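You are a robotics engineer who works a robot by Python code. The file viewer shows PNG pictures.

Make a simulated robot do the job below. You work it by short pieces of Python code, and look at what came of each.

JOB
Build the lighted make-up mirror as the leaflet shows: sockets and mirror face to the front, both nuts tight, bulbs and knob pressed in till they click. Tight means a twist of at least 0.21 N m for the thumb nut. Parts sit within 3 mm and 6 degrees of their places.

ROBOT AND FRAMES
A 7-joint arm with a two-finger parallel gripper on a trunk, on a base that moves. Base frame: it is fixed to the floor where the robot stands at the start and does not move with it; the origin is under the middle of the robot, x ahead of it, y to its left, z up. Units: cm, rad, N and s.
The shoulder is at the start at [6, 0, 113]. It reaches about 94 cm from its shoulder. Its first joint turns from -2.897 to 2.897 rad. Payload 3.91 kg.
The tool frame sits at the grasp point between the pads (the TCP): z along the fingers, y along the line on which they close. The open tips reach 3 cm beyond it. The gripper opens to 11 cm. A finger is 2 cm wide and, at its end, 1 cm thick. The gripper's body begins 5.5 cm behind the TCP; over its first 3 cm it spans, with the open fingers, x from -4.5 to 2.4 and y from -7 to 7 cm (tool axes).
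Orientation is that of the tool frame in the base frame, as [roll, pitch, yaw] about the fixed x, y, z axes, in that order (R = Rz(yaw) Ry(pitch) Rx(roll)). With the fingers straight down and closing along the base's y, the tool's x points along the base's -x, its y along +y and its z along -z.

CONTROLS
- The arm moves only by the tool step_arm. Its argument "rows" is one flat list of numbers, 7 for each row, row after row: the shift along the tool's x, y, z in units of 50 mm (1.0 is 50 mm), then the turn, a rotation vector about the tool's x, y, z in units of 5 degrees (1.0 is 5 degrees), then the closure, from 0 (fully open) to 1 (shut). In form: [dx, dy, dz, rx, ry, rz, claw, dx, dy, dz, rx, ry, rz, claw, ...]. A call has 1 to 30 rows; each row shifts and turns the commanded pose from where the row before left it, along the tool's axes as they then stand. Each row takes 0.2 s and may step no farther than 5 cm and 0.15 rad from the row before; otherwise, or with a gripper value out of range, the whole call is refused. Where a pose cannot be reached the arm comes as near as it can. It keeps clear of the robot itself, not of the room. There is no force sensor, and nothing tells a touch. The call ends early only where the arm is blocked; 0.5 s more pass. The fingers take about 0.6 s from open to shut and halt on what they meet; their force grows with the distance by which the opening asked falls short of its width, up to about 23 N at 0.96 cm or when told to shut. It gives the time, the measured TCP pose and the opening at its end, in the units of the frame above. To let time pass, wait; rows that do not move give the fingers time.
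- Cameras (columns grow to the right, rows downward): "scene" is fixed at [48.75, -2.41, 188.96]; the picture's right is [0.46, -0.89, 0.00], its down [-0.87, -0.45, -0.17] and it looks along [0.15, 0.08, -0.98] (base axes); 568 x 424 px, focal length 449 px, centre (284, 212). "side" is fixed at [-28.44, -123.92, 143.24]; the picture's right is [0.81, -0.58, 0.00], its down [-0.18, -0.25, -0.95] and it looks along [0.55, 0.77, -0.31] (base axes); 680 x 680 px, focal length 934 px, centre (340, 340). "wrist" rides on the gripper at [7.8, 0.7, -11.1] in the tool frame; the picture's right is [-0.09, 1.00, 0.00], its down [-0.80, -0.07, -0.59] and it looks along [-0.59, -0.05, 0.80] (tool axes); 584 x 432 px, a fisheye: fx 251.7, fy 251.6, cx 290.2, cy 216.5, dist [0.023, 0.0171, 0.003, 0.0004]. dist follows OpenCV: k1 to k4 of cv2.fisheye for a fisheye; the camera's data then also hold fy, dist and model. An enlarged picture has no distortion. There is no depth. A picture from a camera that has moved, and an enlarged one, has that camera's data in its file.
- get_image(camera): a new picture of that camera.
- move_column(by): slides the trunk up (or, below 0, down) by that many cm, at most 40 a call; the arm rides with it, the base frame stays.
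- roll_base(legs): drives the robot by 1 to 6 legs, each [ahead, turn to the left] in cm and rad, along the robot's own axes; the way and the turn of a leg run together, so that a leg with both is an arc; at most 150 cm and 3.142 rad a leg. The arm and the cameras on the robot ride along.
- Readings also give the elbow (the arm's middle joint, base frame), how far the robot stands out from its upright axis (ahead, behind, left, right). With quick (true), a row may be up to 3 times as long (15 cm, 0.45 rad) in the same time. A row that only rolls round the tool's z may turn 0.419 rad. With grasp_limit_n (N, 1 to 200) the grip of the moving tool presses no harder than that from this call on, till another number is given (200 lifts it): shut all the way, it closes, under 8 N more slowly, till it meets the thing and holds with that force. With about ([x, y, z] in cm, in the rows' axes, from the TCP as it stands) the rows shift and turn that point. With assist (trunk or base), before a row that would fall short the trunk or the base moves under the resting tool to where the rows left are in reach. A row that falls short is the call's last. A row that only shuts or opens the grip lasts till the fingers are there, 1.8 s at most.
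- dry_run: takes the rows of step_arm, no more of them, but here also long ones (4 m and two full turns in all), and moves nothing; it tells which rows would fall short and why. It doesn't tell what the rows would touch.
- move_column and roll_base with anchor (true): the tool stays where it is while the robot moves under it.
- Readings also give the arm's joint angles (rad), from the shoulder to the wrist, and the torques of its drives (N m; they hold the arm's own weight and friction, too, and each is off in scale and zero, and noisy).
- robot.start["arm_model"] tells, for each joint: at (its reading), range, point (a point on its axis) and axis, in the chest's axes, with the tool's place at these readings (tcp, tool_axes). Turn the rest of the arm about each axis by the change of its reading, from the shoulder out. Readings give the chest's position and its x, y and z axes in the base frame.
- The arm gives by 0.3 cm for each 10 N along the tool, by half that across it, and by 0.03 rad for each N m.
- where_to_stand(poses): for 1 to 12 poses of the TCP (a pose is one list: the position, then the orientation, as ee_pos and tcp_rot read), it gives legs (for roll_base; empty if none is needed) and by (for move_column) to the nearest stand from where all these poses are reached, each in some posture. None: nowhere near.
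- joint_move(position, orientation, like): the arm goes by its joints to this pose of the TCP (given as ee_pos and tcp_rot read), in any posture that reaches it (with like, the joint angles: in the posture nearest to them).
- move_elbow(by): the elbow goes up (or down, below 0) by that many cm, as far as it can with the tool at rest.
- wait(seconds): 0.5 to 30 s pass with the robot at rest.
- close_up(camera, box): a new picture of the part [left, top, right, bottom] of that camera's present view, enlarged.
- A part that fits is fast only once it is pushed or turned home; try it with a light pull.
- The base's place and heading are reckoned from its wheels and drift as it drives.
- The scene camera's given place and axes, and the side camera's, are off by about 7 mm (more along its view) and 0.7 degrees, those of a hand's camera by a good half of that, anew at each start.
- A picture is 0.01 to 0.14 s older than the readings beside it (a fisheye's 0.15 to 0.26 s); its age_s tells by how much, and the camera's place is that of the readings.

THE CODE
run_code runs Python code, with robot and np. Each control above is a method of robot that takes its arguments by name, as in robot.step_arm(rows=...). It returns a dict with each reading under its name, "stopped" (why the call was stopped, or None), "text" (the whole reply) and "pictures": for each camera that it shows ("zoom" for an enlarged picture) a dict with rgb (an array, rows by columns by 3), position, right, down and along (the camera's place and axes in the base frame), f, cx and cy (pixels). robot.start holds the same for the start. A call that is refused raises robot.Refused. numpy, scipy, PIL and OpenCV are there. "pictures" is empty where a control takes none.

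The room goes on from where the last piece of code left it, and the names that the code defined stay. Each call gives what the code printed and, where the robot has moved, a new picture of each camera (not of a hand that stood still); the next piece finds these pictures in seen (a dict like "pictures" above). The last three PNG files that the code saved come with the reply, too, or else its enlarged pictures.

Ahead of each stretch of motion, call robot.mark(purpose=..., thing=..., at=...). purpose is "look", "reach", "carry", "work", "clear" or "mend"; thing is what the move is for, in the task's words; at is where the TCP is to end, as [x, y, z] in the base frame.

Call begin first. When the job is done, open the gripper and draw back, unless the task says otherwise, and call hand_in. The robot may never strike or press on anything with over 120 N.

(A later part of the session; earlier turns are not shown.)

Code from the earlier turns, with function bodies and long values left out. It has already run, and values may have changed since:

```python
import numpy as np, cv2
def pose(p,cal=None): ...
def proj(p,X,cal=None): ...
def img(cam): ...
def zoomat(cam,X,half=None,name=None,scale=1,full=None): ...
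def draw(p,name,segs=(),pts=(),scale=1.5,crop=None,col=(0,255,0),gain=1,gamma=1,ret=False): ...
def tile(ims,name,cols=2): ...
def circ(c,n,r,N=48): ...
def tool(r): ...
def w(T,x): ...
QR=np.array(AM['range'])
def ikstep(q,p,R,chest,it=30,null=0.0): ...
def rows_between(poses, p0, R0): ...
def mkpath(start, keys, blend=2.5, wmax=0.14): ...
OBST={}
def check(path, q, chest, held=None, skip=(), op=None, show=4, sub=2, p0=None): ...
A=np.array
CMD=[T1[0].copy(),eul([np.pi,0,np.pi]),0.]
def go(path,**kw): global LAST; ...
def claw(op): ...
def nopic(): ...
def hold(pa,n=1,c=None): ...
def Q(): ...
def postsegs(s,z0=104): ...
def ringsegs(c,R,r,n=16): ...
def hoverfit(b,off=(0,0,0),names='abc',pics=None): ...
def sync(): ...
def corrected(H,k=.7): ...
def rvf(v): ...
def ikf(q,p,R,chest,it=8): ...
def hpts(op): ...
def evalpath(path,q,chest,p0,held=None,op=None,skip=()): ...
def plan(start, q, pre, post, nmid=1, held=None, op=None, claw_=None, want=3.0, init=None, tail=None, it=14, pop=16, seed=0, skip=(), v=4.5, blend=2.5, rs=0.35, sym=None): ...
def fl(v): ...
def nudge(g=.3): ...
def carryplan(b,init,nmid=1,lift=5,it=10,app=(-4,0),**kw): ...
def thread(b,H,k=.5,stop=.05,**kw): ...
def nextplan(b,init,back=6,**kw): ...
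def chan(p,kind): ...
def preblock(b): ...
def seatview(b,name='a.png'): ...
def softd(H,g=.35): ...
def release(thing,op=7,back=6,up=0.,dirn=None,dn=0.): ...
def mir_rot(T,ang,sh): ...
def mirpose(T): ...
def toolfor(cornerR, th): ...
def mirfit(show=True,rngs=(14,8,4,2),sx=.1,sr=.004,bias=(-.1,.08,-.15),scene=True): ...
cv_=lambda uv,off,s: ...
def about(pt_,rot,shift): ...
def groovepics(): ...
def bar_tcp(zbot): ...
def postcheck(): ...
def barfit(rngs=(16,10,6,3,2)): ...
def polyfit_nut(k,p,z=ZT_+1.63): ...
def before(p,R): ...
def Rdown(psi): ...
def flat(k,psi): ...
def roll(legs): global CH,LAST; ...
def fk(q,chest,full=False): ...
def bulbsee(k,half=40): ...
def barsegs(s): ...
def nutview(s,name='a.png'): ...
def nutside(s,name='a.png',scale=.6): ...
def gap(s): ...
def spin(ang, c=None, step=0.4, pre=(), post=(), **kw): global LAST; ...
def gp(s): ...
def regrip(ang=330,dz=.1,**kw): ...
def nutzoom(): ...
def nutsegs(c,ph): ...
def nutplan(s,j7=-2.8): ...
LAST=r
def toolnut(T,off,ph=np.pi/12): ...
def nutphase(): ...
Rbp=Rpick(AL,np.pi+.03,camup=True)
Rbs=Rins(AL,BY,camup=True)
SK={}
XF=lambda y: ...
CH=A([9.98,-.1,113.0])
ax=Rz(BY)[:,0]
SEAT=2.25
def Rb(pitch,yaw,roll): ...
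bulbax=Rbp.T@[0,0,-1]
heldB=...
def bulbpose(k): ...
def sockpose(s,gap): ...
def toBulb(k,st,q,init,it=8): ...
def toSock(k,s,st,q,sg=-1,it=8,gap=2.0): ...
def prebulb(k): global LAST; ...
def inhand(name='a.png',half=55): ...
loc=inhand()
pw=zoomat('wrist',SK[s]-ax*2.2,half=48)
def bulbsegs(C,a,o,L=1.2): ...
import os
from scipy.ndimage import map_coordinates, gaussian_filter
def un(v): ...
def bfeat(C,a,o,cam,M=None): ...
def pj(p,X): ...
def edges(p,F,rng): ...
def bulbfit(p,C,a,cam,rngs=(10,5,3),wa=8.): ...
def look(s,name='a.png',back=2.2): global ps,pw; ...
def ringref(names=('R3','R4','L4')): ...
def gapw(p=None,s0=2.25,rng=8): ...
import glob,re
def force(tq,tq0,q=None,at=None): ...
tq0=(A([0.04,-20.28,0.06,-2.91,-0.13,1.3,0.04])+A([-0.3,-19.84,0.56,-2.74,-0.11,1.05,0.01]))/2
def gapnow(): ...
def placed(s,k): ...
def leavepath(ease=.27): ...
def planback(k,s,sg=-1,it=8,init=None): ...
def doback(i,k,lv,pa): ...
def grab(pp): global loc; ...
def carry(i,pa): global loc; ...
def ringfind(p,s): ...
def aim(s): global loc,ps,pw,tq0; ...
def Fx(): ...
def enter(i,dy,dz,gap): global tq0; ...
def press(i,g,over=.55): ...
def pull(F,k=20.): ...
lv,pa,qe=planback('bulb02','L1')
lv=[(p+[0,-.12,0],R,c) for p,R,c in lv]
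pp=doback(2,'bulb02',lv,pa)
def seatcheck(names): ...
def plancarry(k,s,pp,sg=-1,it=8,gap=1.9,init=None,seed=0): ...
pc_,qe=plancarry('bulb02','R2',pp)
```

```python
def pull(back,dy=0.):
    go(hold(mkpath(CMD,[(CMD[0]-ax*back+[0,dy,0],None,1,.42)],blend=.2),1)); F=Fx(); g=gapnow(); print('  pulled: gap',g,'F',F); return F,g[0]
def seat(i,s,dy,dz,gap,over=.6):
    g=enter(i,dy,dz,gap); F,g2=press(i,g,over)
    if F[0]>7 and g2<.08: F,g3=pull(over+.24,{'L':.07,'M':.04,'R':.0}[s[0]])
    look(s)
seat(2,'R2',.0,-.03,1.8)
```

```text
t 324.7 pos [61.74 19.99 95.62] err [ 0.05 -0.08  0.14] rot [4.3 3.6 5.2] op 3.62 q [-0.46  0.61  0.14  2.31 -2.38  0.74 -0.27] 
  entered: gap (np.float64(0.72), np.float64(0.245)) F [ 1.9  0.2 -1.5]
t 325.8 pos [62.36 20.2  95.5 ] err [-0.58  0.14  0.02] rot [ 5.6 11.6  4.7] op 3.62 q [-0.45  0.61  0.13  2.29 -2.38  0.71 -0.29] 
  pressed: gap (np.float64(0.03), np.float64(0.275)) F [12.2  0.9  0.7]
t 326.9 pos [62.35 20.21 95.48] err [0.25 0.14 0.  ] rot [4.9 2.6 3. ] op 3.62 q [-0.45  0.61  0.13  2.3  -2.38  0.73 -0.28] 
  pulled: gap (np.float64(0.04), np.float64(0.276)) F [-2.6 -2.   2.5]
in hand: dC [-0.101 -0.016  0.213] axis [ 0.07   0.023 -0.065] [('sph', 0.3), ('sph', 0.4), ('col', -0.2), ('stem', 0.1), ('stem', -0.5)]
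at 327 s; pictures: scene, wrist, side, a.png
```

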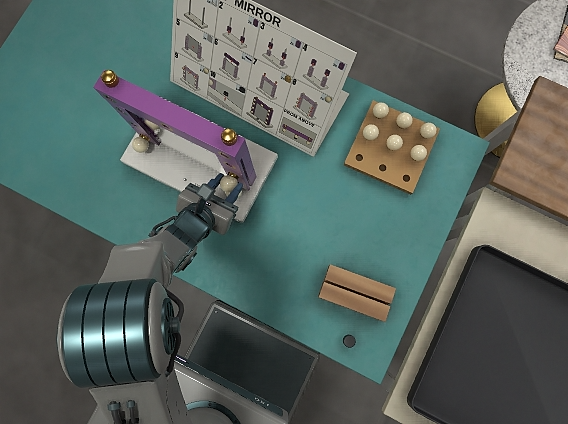

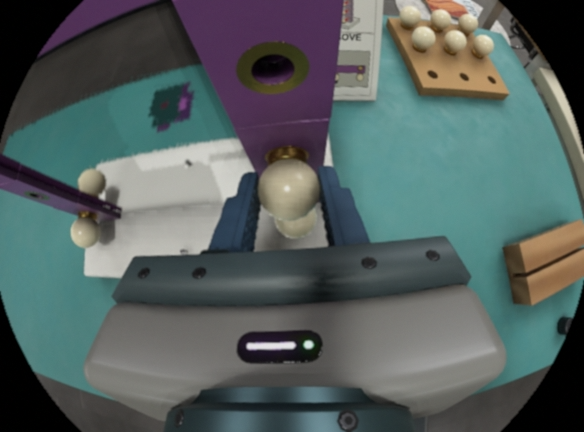

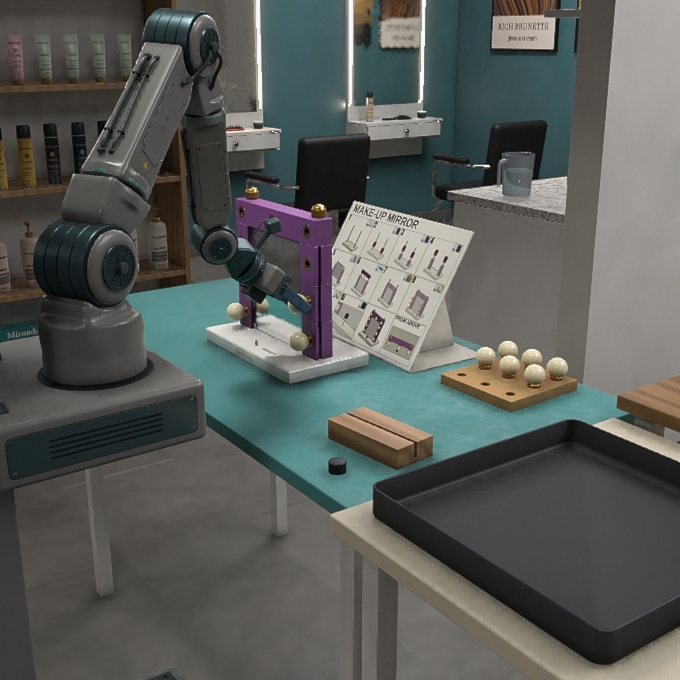

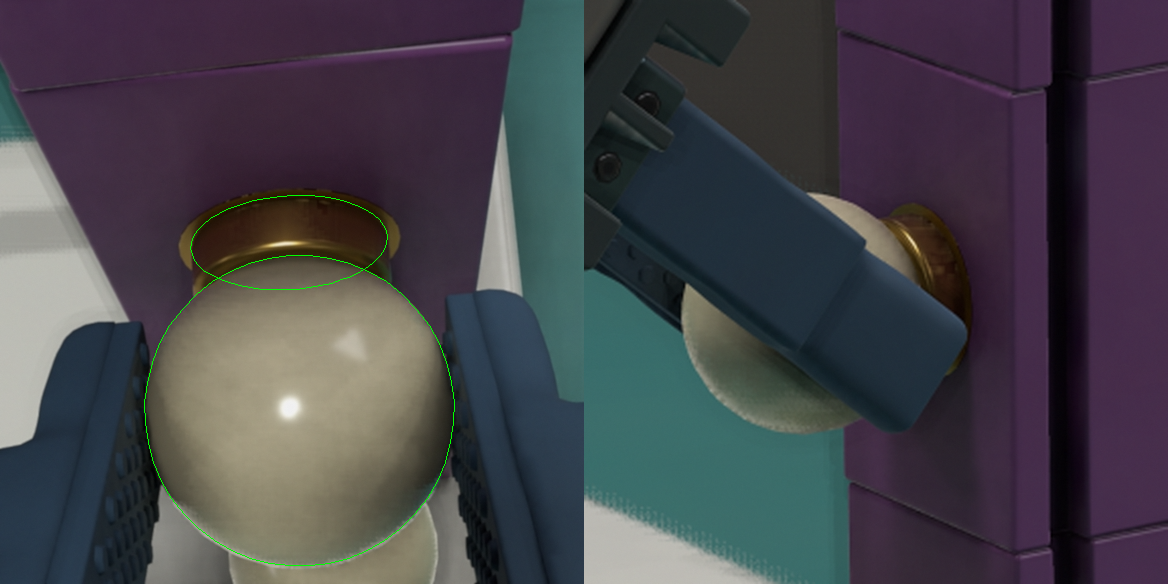

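```python
placed('R2','bulb02')
lv,pa,qe=planback('bulb10','R2'); print(np.round([p for p,R,c in pa],1)[::3])
d=robot.dry_run(rows=rows_between(lv+pa[:30-len(lv)],CMD[0],CMD[1])); print(d['text'][:400]); nopic()
```

```text
cost 41.7 rows 26 short 0.0 margin 0.27 j 4 maxstep 0.14 err 0.0015 qend [ 0.13  0.97  0.11  1.46 -0.78  0.03  0.65] tail [ 0.11  1.12  0.1   1.32 -0.78  0.02  0.65]
  rows 26 ikerr 0.0001 q [ 0.13  0.97  0.11  1.46 -0.78  0.03  0.65] margin 0.17 j 4 maxstep 0.14
    [(1.14, 'finger', 'inR2', 0), (2.93, 'finger', 'bulb10', 25), (3.03, 'finger', 'bulb11', 25), (3.78, 'body', 'colR', 13)]
[[58.2 20.1 97. ]
 [56.4 19.6 97.2]
 [54.3 19.2 97.4]
 [53.1 17.8 97.5]
 [57.4 11.2 97.4]
 [62.4  4.1 97.3]
 [69.  -1.  96.4]
 [79.  -1.7 94. ]
 [87.6 -2.3 91.8]]
every row is in reach
at 327 s; pictures: scene, wrist, side, z.png
```

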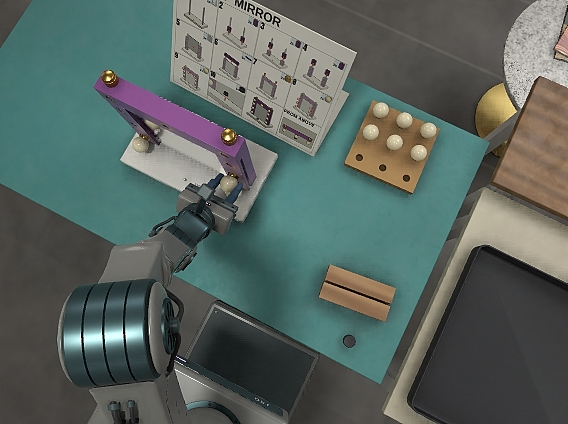

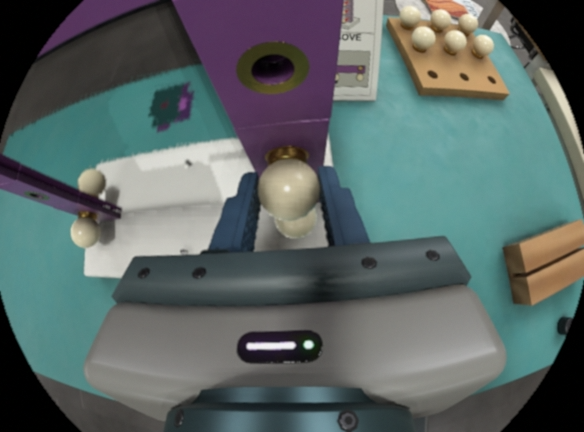

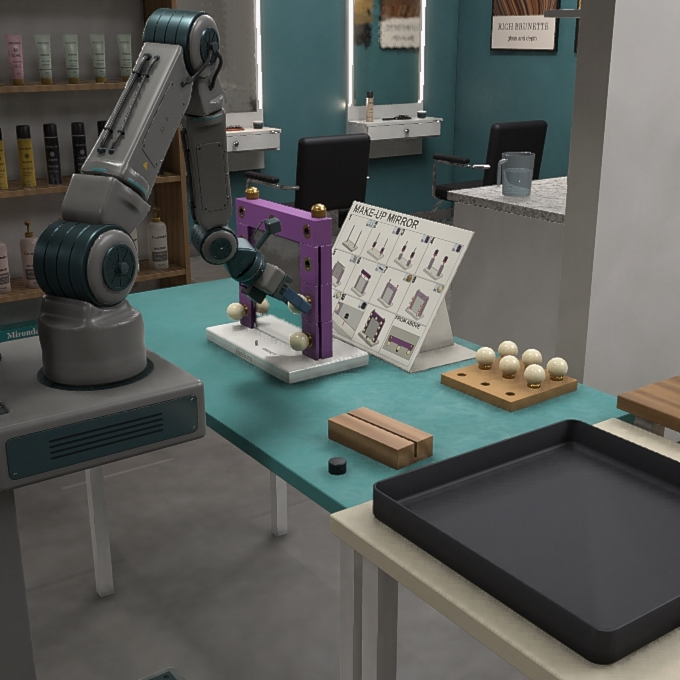

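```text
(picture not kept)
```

```python
pp=doback(3,'bulb10',lv,pa); print(pp, bulbpose('bulb10')); seatcheck(['R1','L1','R2'])
pc_,qe=plancarry('bulb10','L2',pp); print(np.round([p for p,R,c in pc_],1)[::3])
```

```text
t 328.5 pos [58.15 19.9  97.08] err [-0.22 -0.19  0.1 ] rot [4.9 2.6 4. ] op 5.23 q [-0.51  0.54  0.13  2.4  -2.33  0.76 -0.25] 
t 334.4 pos [88.56 -2.35 91.88] err [ 0.2  -0.03  0.25] rot [2.  1.2 3.3] op 5.04 q [ 0.14  0.98  0.13  1.45 -0.69  0.04  0.56] 
bulb10 n 72 r 1.909 by size [ 0.022 -0.203  0.116] reading err [ 0.197 -0.029  0.247]
[90.687 -2.495 85.502] [90.863 -2.321 85.633]
  cost 90.0 rows 30 short 1.44 margin 0.41 j 4 maxstep 0.14 err 0.0019 qend [-0.91  0.85  0.11  1.7  -1.59  0.77 -0.82] tail [-0.9   0.86  0.11  1.68 -1.59  0.76 -0.84]
  rows 30 ikerr 0.0 q [-0.91  0.85  0.11  1.7  -1.59  0.77 -0.82] margin 0.31 j 4 maxstep 0.14
    [(-0.99, 'held', 'bulbs', 0), (0.57, 'held', 'colL', 29), (0.63, 'finger', 'bulb11', 0), (0.76, 'held', 'table', 0), (0.87, 'finger', 'bulbs', 0), (2.3, 'held', 'bulb11', 0)]
[[ 90.7  -2.5  86. ]
 [ 88.4  -1.9  91.6]
 [ 78.4   0.7  98.7]
 [ 68.4   3.4 105.8]
 [ 62.2  10.1 106.1]
 [ 57.4  18.2 104.1]
 [ 52.5  26.3 102.1]
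 [ 49.9  34.1 100. ]
 [ 54.8  40.7  97.2]
 [ 59.4  45.1  95.4]]
at 334 s; pictures: scene, wrist, side, a.png, b.png
```

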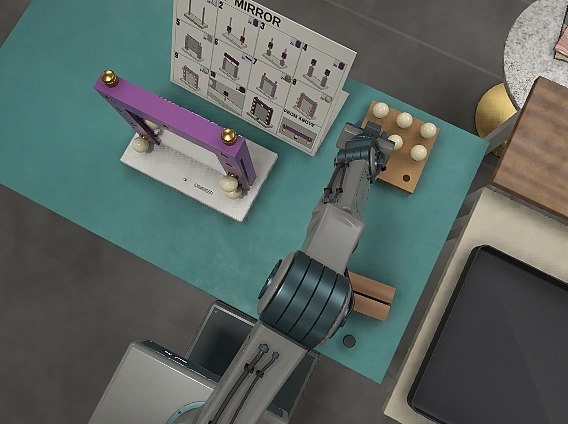

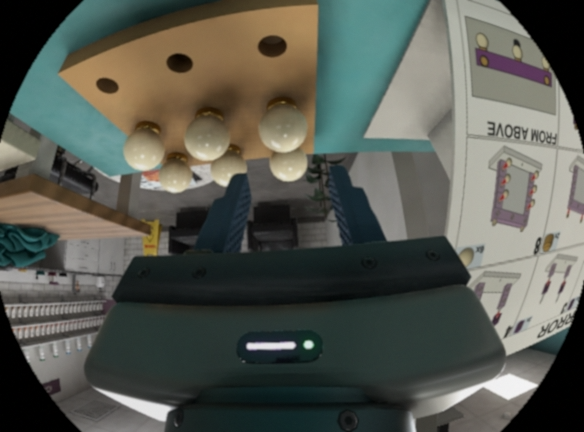

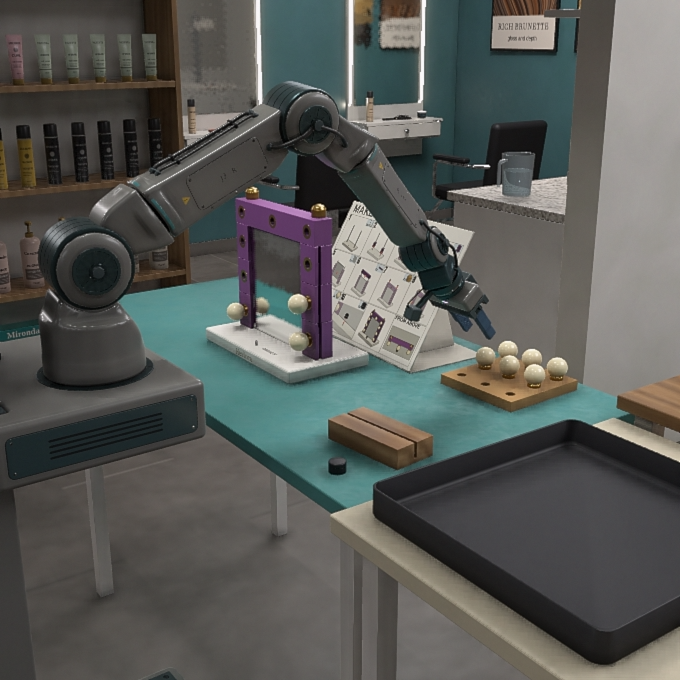

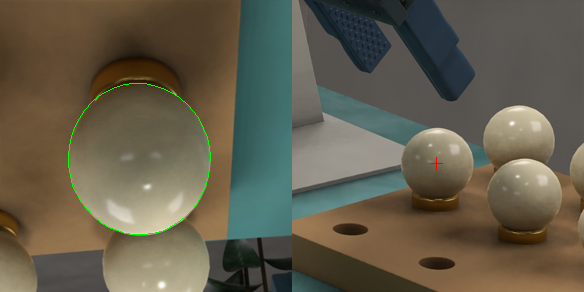

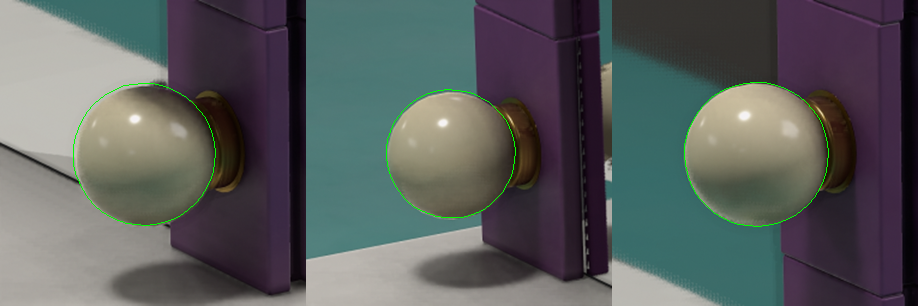

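```python
grab(pp); carry(3,pc_); am=aim('L2')
```

```text
t 336.2 pos [90.82 -2.44 85.43] err [ 0.13  0.05 -0.07] rot [0.4 1.1 2. ] op 3.63 q [ 0.12  1.14  0.11  1.3  -0.68  0.02  0.55] 
inhand n 72 r 1.888 loc [-0.241  0.004  1.917] raw [-0.171  0.01   1.801]
t 342.5 pos [60.8  45.07 95.58] err [-0.14  0.02  0.06] rot [1.  1.7 4.4] op 3.63 q [-0.85  0.85  0.18  1.7  -1.62  0.81 -0.83] 
t 342.8 pos [60.77 45.05 95.58] err [-0.17  0.    0.06] rot [-0.4  1.7  0.7] op 3.63 q [-0.85  0.85  0.18  1.7  -1.62  0.81 -0.83] 
inhand n 72 r 1.879 loc [-0.254  0.009  1.993] raw [-0.147  0.018  1.815]
ring wrist [-0.    -0.02   0.227] 1.381 66 side [0.    0.007 0.002] 1.384 69
wrist dC [-0.002  0.014 -0.022] axis [-0.     0.003 -0.01 ] [('sph', 0.0), ('sph', 0.9), ('col', -0.0), ('stem', 0.3), ('stem', -1.5)]
side dC [-0.084  0.067  0.056] [('sph', -2.4), ('sph', -0.7), ('stem', 3.9), ('stem', -1.3), ('col', 3.9)]
dy 0.01 dz 0.02 (by reading 0.07) gap 1.92 (wrist 2.13)
at 343 s; pictures: scene, wrist, side, a.png
```

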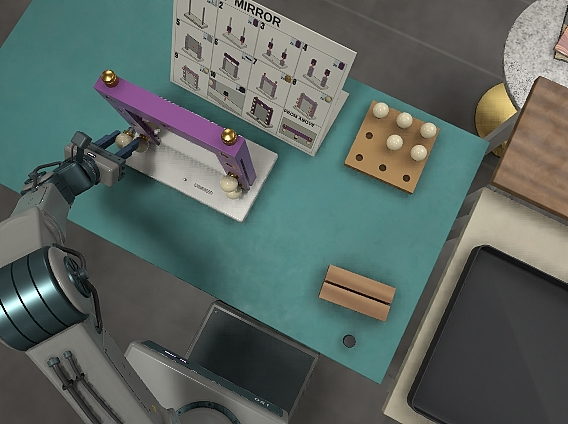

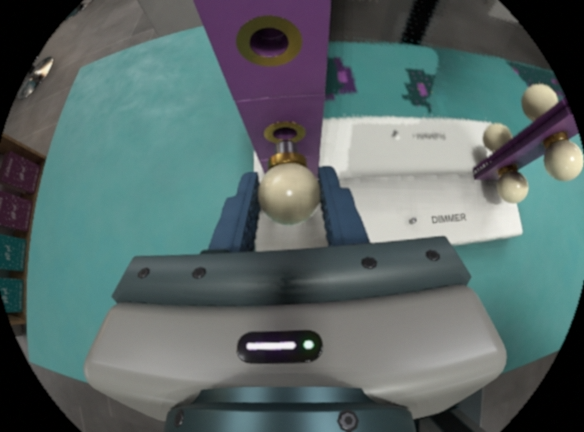

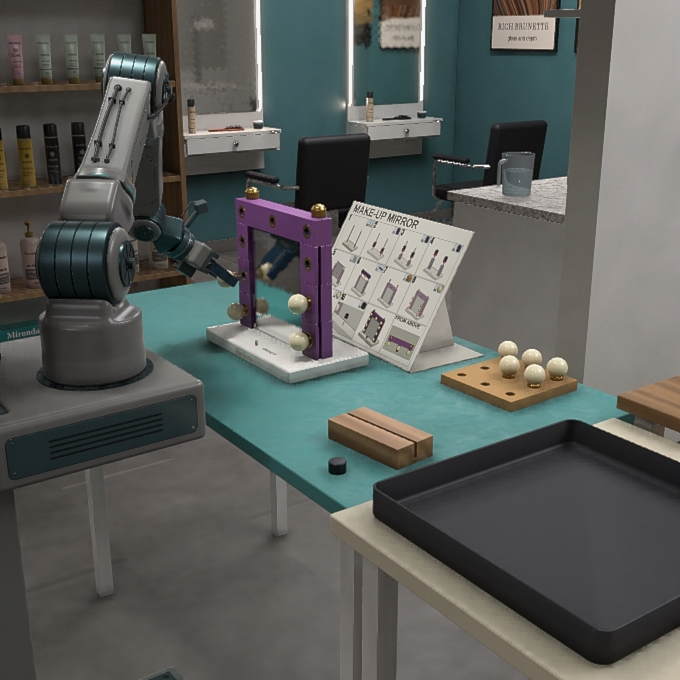

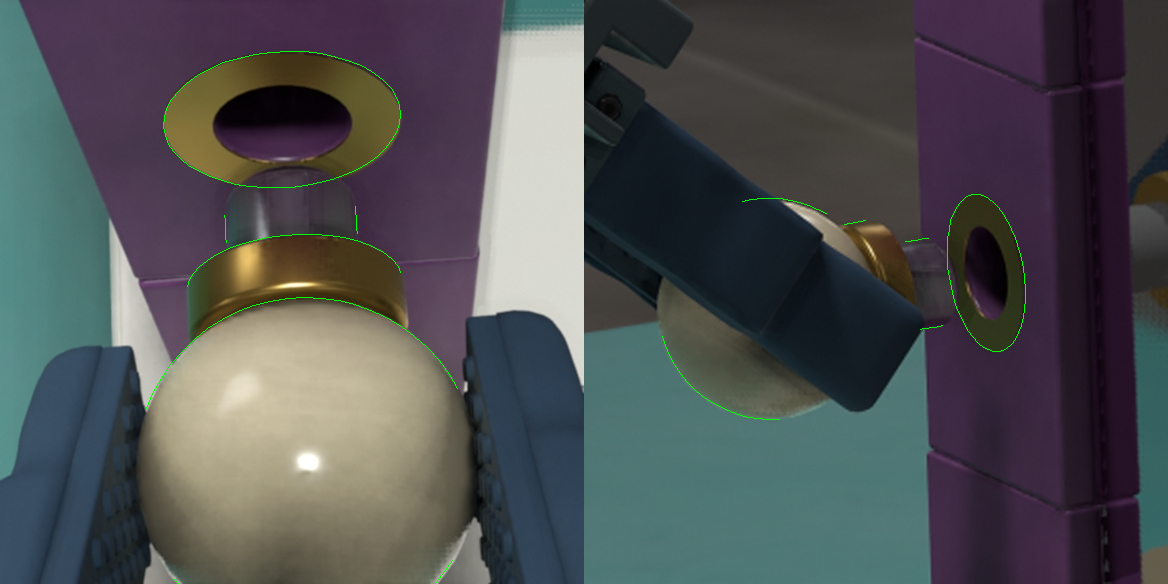

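```python
seat(3,'L2',.0,.07,2.08,over=.65)
```

```text
t 343.9 pos [62.31 44.92 95.68] err [-0.11 -0.12  0.09] rot [-1.   3.7 -1. ] op 3.63 q [-0.83  0.86  0.18  1.67 -1.61  0.79 -0.87] 
  entered: gap (np.float64(0.72), np.float64(0.112)) F [1.2 0.5 1.5]
t 345.2 pos [62.83 45.05 95.66] err [-0.89  0.02  0.07] rot [ 0.5 10.7 -0.4] op 3.63 q [-0.82  0.87  0.18  1.64 -1.6   0.78 -0.89] 
  pressed: gap (np.float64(-0.08), np.float64(0.138)) F [15.6  3.8  0.5]
t 346.3 pos [62.82 45.06 95.64] err [-0.01 -0.05  0.05] rot [ 0.4  3.7 -3.4] op 3.63 q [-0.83  0.87  0.18  1.65 -1.61  0.79 -0.88] 
  pulled: gap (np.float64(-0.09), np.float64(0.16)) F [-0.4 -0.8  1.6]
in hand: dC [ 0.141  0.044 -0.156] axis [ 0.033 -0.002 -0.029] [('sph', 0.3), ('sph', -0.2), ('col', 0.5), ('stem', -1.1), ('stem', 1.8)]
at 346 s; pictures: scene, wrist, side, a.png
```

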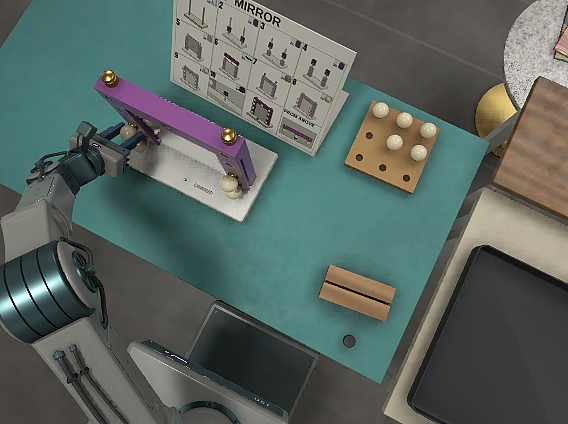

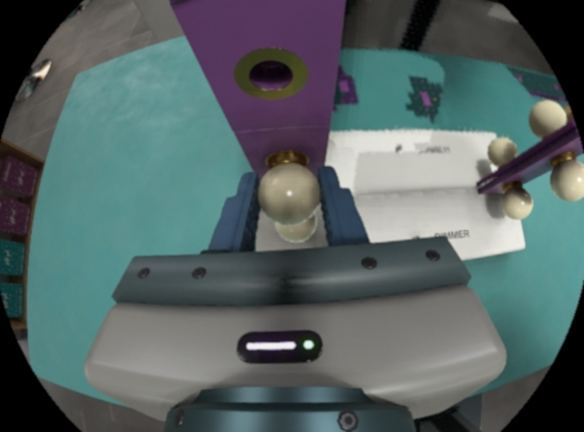

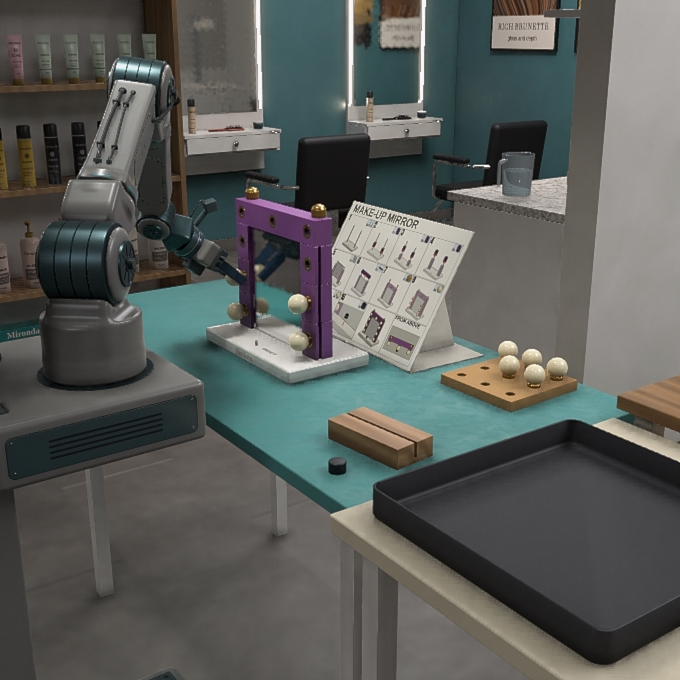

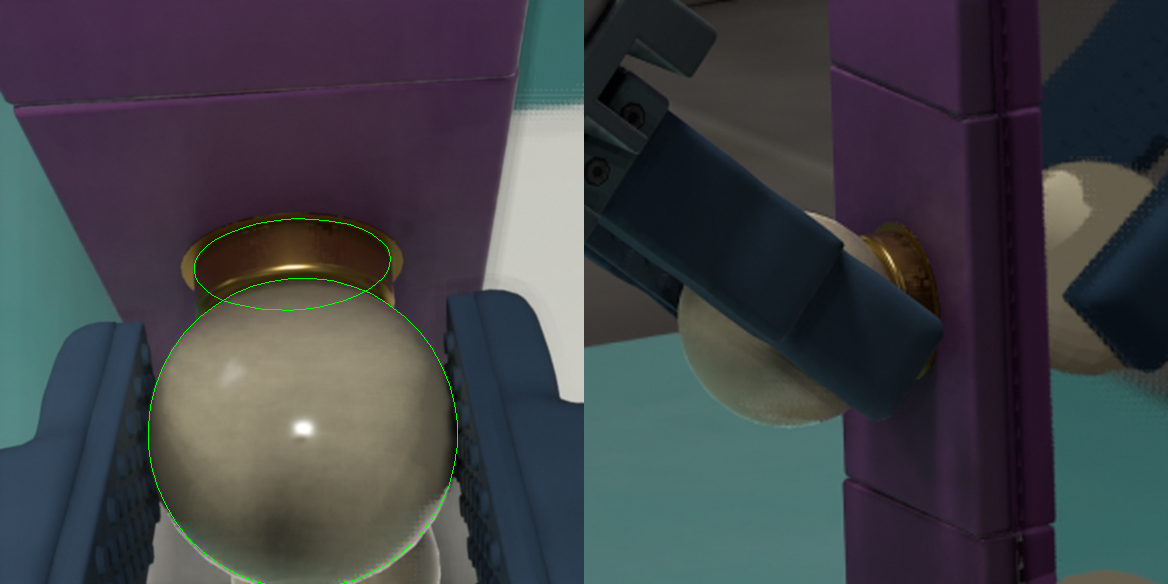

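```python
F,g=pull(.22,.03); nopic()
placed('L2','bulb10')
lv,pa,qe=planback('bulb11','L2'); print(np.round([p for p,R,c in pa],1)[::3])
```

```text
t 347.0 pos [62.33 45.22 95.66] err [-0.28  0.08  0.07] rot [1.7 3.7 8.2] op 3.63 q [-0.84  0.86  0.18  1.66 -1.62  0.79 -0.87] 
  pulled: gap (np.float64(0.23), np.float64(0.263)) F [ 2.   0.5 -0.4]
  cost 46.8 rows 26 short 0.0 margin 0.42 j 4 maxstep 0.13 err 0.002 qend [ 0.27  1.    0.18  1.42  0.18  0.05 -0.42] tail [ 0.25  1.14  0.17  1.28  0.17  0.05 -0.42]
  rows 26 ikerr 0.0001 q [ 0.27  1.    0.18  1.42  0.18  0.05 -0.42] margin 0.32 j 4 maxstep 0.13
    [(0.96, 'finger', 'inL2', 0), (2.93, 'finger', 'bulb11', 25), (3.03, 'finger', 'bulb12', 25), (4.23, 'finger', 'topbar', 11)]
[[ 58.3  44.6  97.5]
 [ 51.8  37.4 102.1]
 [ 46.7  28.8 106.9]
 [ 53.4  19.9 108.5]
 [ 61.1  10.9 109.9]
 [ 68.7   2.2 110.7]
 [ 75.6  -2.  105.1]
 [ 82.3  -5.4  98.1]
 [ 88.1  -8.3  92.1]]
at 347 s; pictures: scene, wrist, side, z.png
```

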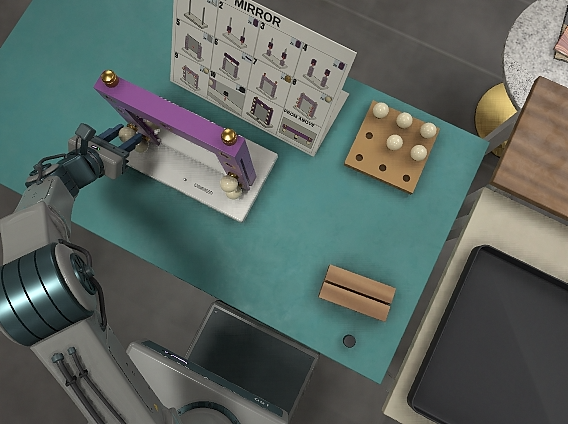

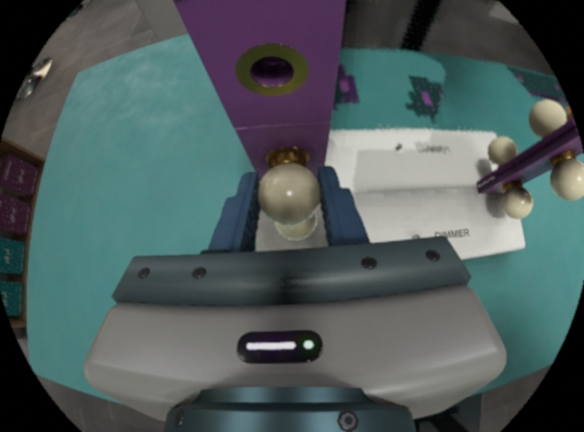

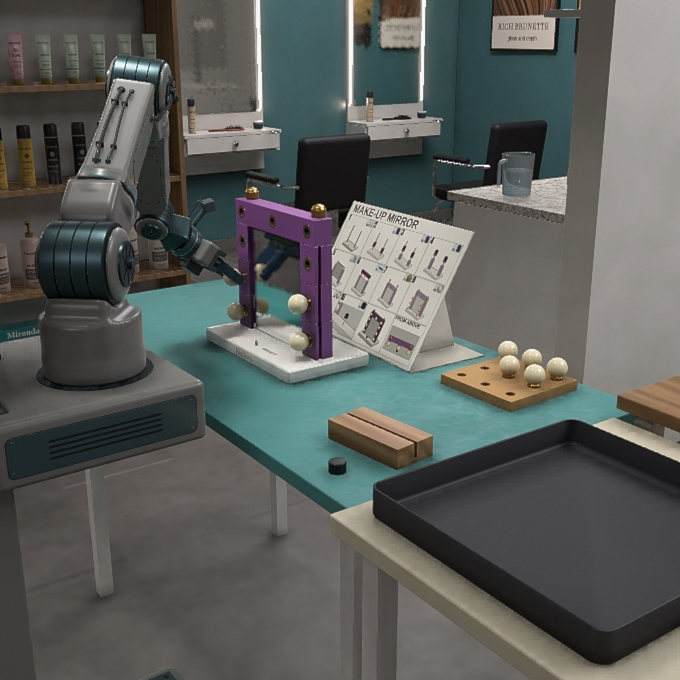

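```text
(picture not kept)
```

```python
print(CMD[0]); p0=CMD[0]+[0,-.08,0]
robot.mark(purpose='mend',thing='fourth bulb',at=fl(p0+ax*.35))
go(hold(mkpath(CMD,[(p0-ax*1.25,None,1,.6),(p0-ax*.25,None,1,.5)],blend=.2),1)); print(gapnow(),Fx()); tqe=A(LAST['joint torques']); e0=tool(LAST)[0]-CMD[0]
tq0=(tq0+2*tqe)/3
robot.mark(purpose='work',thing='fourth bulb',at=fl(p0+ax*.35))
go(hold(mkpath(CMD,[(p0+ax*(.35+.6),None,1,.35)],blend=.2),1)); print(gapnow(),Fx())
F,g=pull(.6+.17,.05); look('L2')
```

```text
[62.606 45.139 95.594]
t 348.2 pos [62.27 45.02 95.7 ] err [-0.09 -0.04  0.11] rot [1.  2.7 7.4] op 3.63 q [-0.84  0.86  0.18  1.67 -1.61  0.79 -0.87] 
(np.float64(0.82), np.float64(0.239)) [1.2 0.7 0.3]
t 349.3 pos [62.81 45.15 95.6 ] err [-0.75  0.1   0.01] rot [-1.   8.7  4. ] op 3.63 q [-0.83  0.87  0.18  1.65 -1.6   0.78 -0.89] 
(np.float64(-0.09), np.float64(0.169)) [10.   3.6  2.2]
t 350.1 pos [62.8  45.15 95.58] err [ 0.01  0.04 -0.01] rot [0.4 2.7 0.6] op 3.63 q [-0.82  0.87  0.2   1.65 -1.62  0.8  -0.87] 
  pulled: gap (np.float64(-0.1), np.float64(0.177)) F [-1.6 -2.6  1. ]
in hand: dC [ 0.144  0.036 -0.166] axis [ 0.038  0.001 -0.034] [('sph', 0.5), ('sph', -0.0), ('col', 0.2), ('stem', 2.0), ('stem', -0.4)]
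at 350 s; pictures: scene, wrist, side, a.png
```

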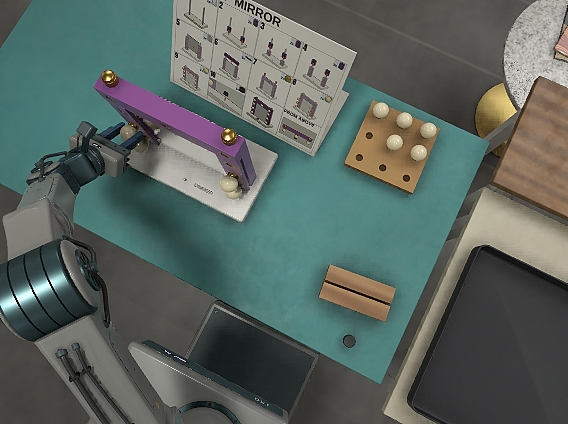

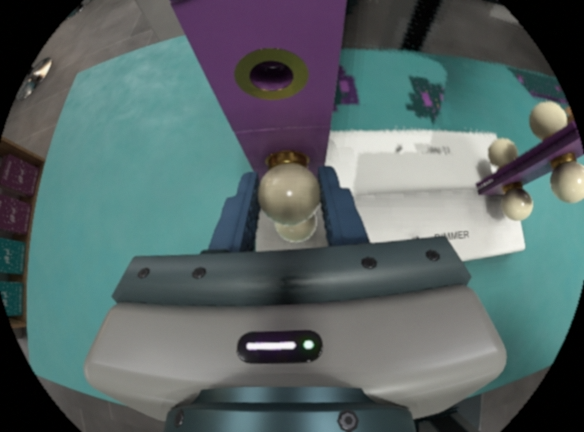

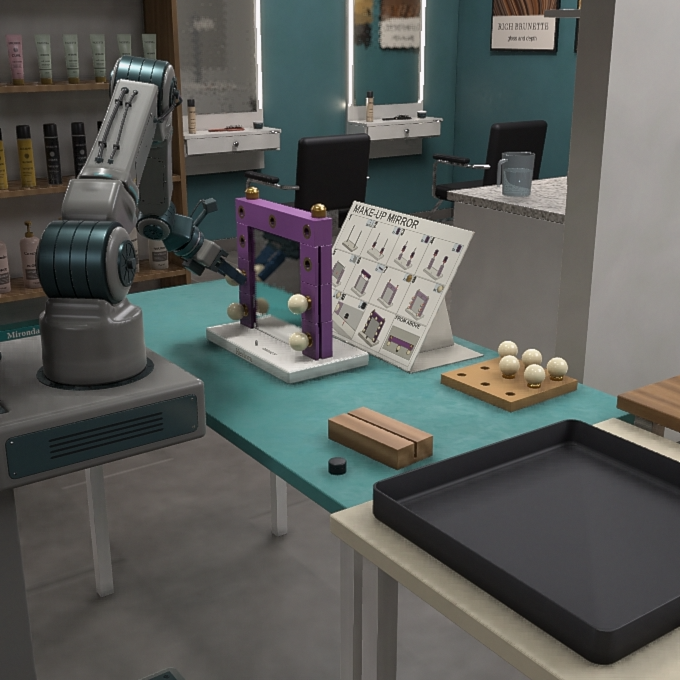

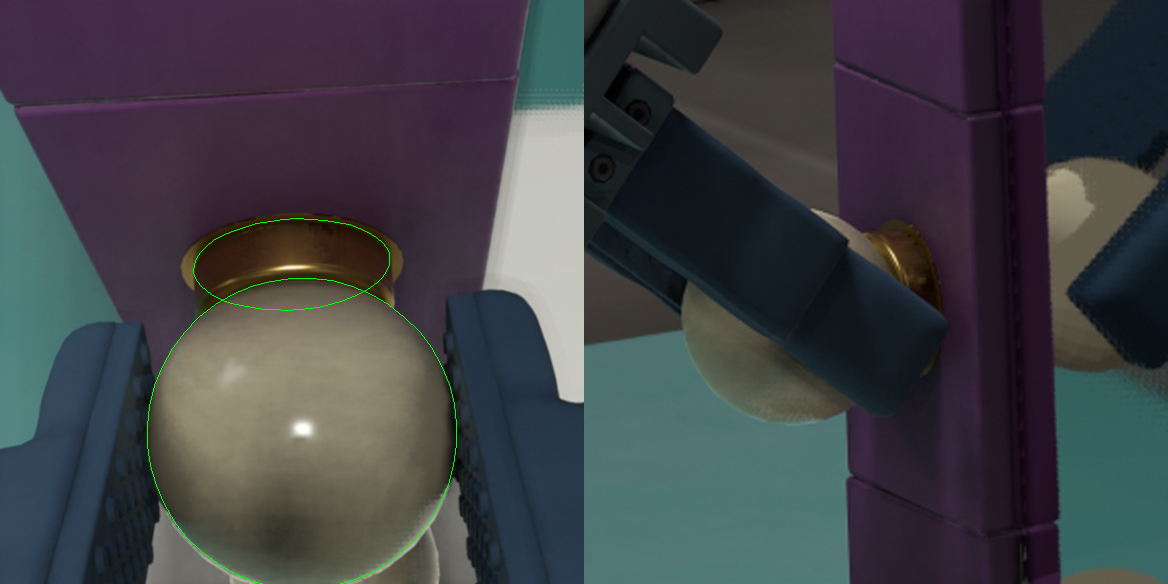

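```python
import cv2
def wcrop():
    im=img('wrist')['rgb']; g=cv2.cvtColor(np.ascontiguousarray(im[10:150,215:335]),cv2.COLOR_RGB2GRAY).astype(np.float32); return cv2.GaussianBlur(g,(0,0),1.)
def slip(a,b):
    M=np.eye(2,3,dtype=np.float32); _,M=cv2.findTransformECC(a,b,M,cv2.MOTION_TRANSLATION,(3,100,1e-6),None,1); return M[:,2].round(2)
w0=wcrop()
go(hold([(CMD[0]-ax*.07+[0,.07,0],CMD[1],1)],2)); print('px shift',slip(w0,wcrop()),gapnow(),force(LAST['joint torques'],tq0)); nopic()
```

```text
t 350.8 pos [62.52 45.21 95.64] err [-0.2   0.03  0.05] rot [-0.4  0.7  7.7] op 3.63 q [-0.82  0.87  0.2   1.66 -1.62  0.8  -0.87] 
px shift [-0.6  -1.68] (np.float64(0.11), np.float64(0.195)) (array([-0.7, -0.4,  0.6]), array([ 0.49, -0.28,  0.46, -0.11,  0.06, -0.05, -0.04]))
at 351 s; pictures: scene, wrist, side, z.png
```

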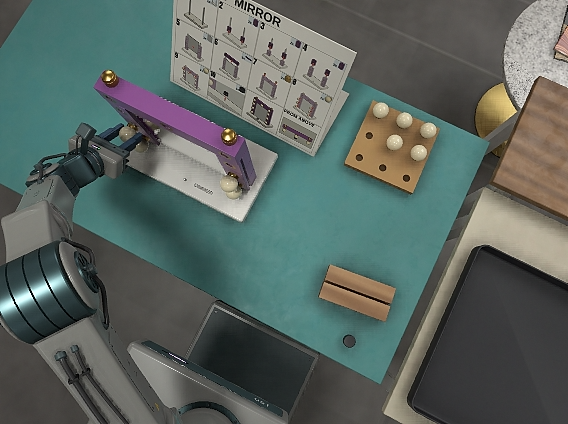

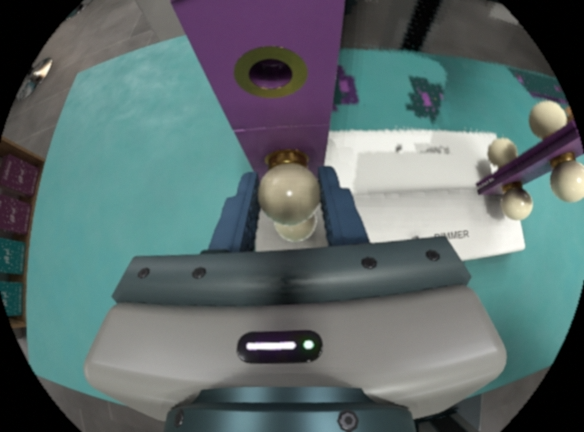

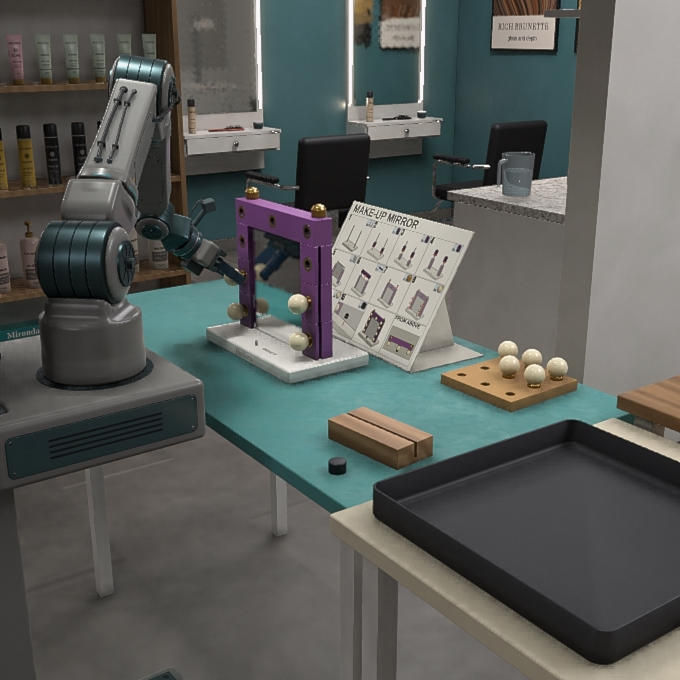

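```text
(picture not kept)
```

```python
fs=sorted(glob.glob('pics/*'),key=os.path.getmtime); print(len(fs)); print([(os.path.basename(f),os.path.getsize(f)//1000) for f in fs[-45:]])
look('L2')
```

```text
1512
[('015_zoom.png', 279), ('722_wrist.png', 292), ('473_zoom.png', 473), ('278_wrist.png', 297), ('670_scene.png', 349), ('600_zoom.png', 358), ('095_wrist.json', 0), ('601_zoom.png', 519), ('320_zoom.json', 0), ('240_zoom.json', 0), ('492_wrist.json', 0), ('001_scene.json', 0), ('358_scene.json', 0), ('535_wrist.json', 0), ('167_wrist.json', 0), ('523_zoom.json', 0), ('134_wrist.json', 0), ('275_zoom.json', 0), ('490_scene.json', 0), ('340_scene.json', 0), ('562_zoom.json', 0), ('500_wrist.png', 308), ('348_side.png', 590), ('241_wrist.json', 0), ('129_wrist.json', 0), ('541_zoom.json', 0), ('509_zoom.json', 0), ('043_scene.png', 353), ('000_side.png', 589), ('532_wrist.json', 0), ('691_scene.json', 0), ('368_wrist.json', 0), ('182_side.png', 593), ('294_zoom.png', 450), ('149_zoom.png', 295), ('668_side.json', 0), ('067_wrist.json', 0), ('331_zoom.png', 484), ('241_side.png', 592), ('346_zoom.json', 0), ('582_wrist.json', 0), ('640_zoom.png', 510), ('031_zoom.png', 357), ('466_wrist.png', 307), ('085_scene.json', 0)]
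in hand: dC [-0.044 -0.013  0.041] axis [ 0.005  0.005 -0.004] [('sph', 0.2), ('sph', -0.3), ('col', -0.3), ('stem', 0.1), ('stem', 1.9)]
at 351 s; pictures: a.png
```

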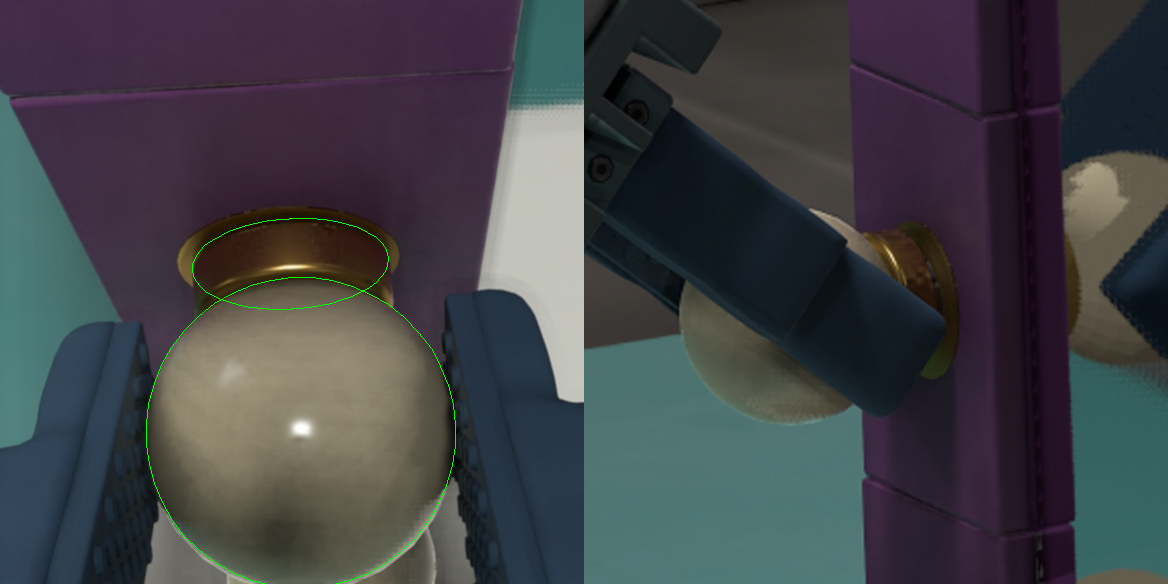

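```python
def gapw(p=None):
    p=p or pw; T=tool(LAST); C=w(T,loc); a=T[1]@bulbax; o=pose(p)[0]
    v=un(C-o); n=un(np.cross(a,v)); u=np.cross(n,a); u=u if u@v<0 else -u
    t=np.radians(np.linspace(-55,55,30)); arc=lambda s,r,l:C+a*s+n*l+r*(np.outer(np.cos(t),u)+np.outer(np.sin(t),n))
    G=p['rgb'].astype(float); gold=gaussian_filter((G[...,1]-G[...,2])/(G.sum(2)+20),1.); best=(-9,)
    for l in np.arange(-.12,.13,.04):
        for s_ in np.arange(2.0,3.4,.01):
            i,o_=proj(p,arc(s_,1.35,l)),proj(p,arc(s_,1.45,l)); v_=(map_coordinates(gold,i.T[::-1],order=1)-map_coordinates(gold,o_.T[::-1],order=1)).mean()
            if v_>best[0]: best=(v_,s_,l)
    return round(float(best[1]-2.25),2),round(float(best[0]),3),round(float(best[2]),2)
xn=63.04; p0=CMD[0]+[0,-.08,0]; p0[0]=xn
robot.mark(purpose='mend',thing='fourth bulb',at=fl(p0))
go(hold(mkpath(CMD,[(p0-ax*1.65,None,1,.6),(p0-ax*.6,None,1,.5)],blend=.2),2)); g1=gapnow(); print(g1,Fx())
robot.mark(purpose='work',thing='fourth bulb',at=fl(p0))
go(hold(mkpath(CMD,[(p0+ax*.6,None,1,.35)],blend=.2),1)); g2=gapnow(); print(g2,Fx()); w0=wcrop()
xn2=p0[0]-.6+g1[0]-g2[0]; print('neutral',xn2)
F,g=pull(CMD[0][0]-((xn+xn2)/2-.17),.03); print(slip(w0,wcrop())); look('L2')
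```

```text
t 352.3 pos [62.35 45.15 95.68] err [-0.09  0.05  0.09] rot [0.3 3.7 6.5] op 3.63 q [-0.82  0.86  0.2   1.66 -1.62  0.8  -0.87] 
(0.58, 0.245, 0.0) [0.7 0.2 1. ]
t 353.6 pos [62.87 45.11 95.63] err [-0.77  0.02  0.04] rot [-1.6 12.7  1.2] op 3.63 q [-0.81  0.87  0.2   1.65 -1.61  0.79 -0.89] 
(-0.02, 0.281, 0.04) [13.2  3.2  2.6]
neutral 63.04
t 354.3 pos [62.86 45.11 95.62] err [-0.01 -0.02  0.03] rot [-0.4  5.7  3.7] op 3.63 q [-0.82  0.87  0.19  1.65 -1.62  0.79 -0.88] 
  pulled: gap (-0.02, 0.283, 0.04) F [-0.  -1.8  1.5]
[-0.04 -0.14]
in hand: dC [ 0.123  0.041 -0.154] axis [ 0.035  0.01  -0.031] [('sph', 0.2), ('sph', -0.2), ('col', 0.5), ('stem', 0.9), ('stem', -0.3)]
at 354 s; pictures: scene, wrist, side, a.png
```

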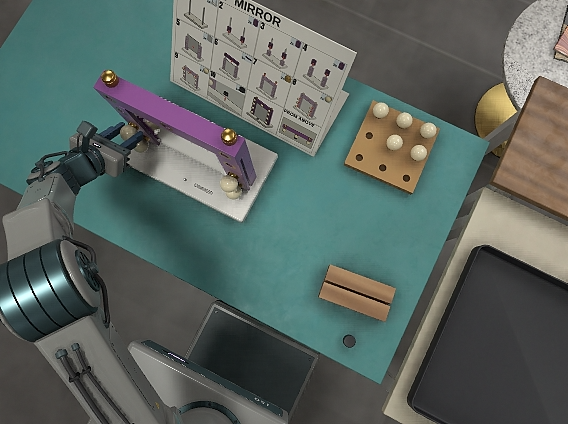

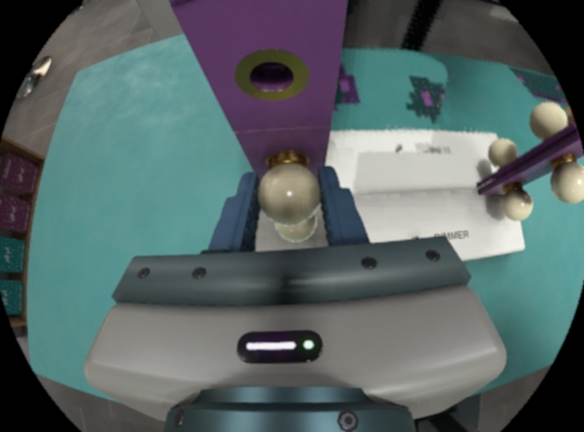

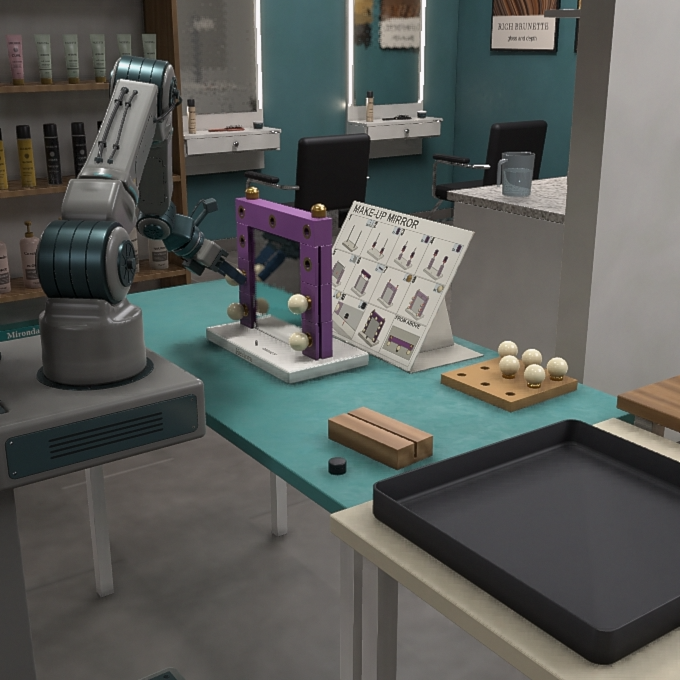

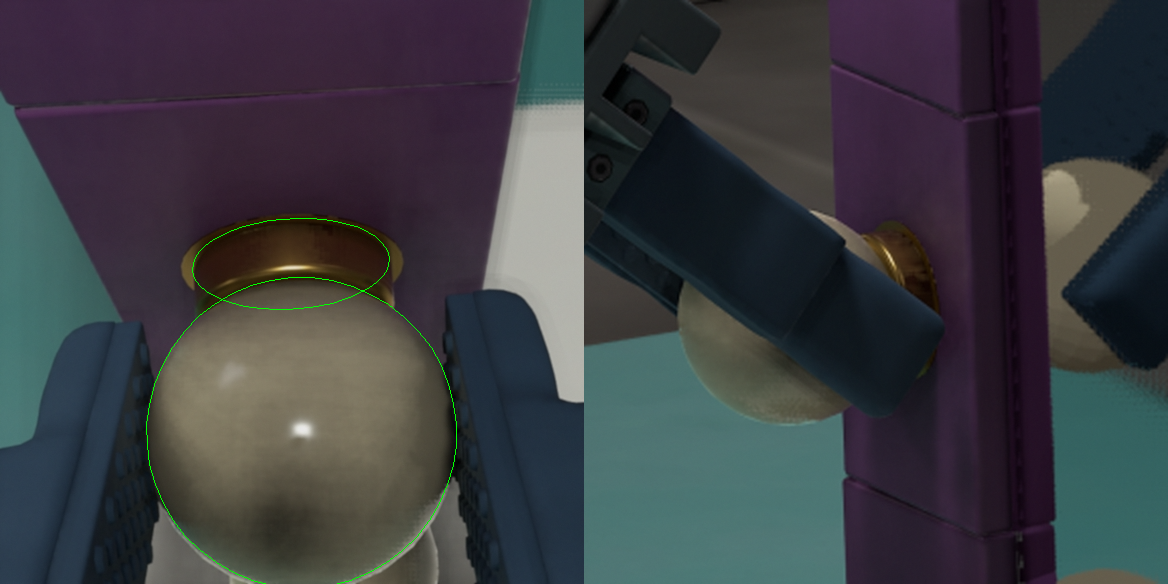

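```python
def leavepath(ease=.17):
    p=CMD[0]+ax*ease; pa=[(p,CMD[1].copy(),1),(p,CMD[1].copy(),claw(5.2))]
    return pa+mkpath(pa[-1],[(p-ax*4+[0,0,1.5],None,None,3)],blend=1.2)
lv,pa,qe=planback('bulb11','L2',it=10,init=[(A([53,24,99.]),Rb(43,0,-120)),(A([66,3,98.]),Rb(47,0,-60))]); print(np.round([p for p,R,c in pa],1)[::3])
```

```text
cost 43.7 rows 27 short 0.02 margin 0.37 j 4 maxstep 0.21 err 0.002 qend [ 0.1   0.99 -0.1   1.42 -1.77 -0.18  1.7 ] tail [ 0.1   1.13 -0.09  1.28 -1.76 -0.17  1.69]
  rows 27 ikerr 0.0001 q [ 0.1   0.99 -0.1   1.42 -1.77 -0.18  1.7 ] margin 0.27 j 4 maxstep 0.21
    [(0.74, 'finger', 'inL2', 0), (2.93, 'finger', 'bulb11', 26), (2.98, 'body', 'topbar', 14), (3.03, 'finger', 'bulb12', 26)]
[[ 58.8  44.8  97.2]
 [ 56.4  40.9  98.7]
 [ 53.7  36.3 100.4]
 [ 51.9  30.9 101.9]
 [ 56.4  20.5 101.9]
 [ 61.7   9.8 101.7]
 [ 69.4   3.3  99.1]
 [ 77.9  -1.9  95.8]
 [ 86.2  -7.1  92.6]]
at 354 s; pictures: none, as the robot has not moved
```

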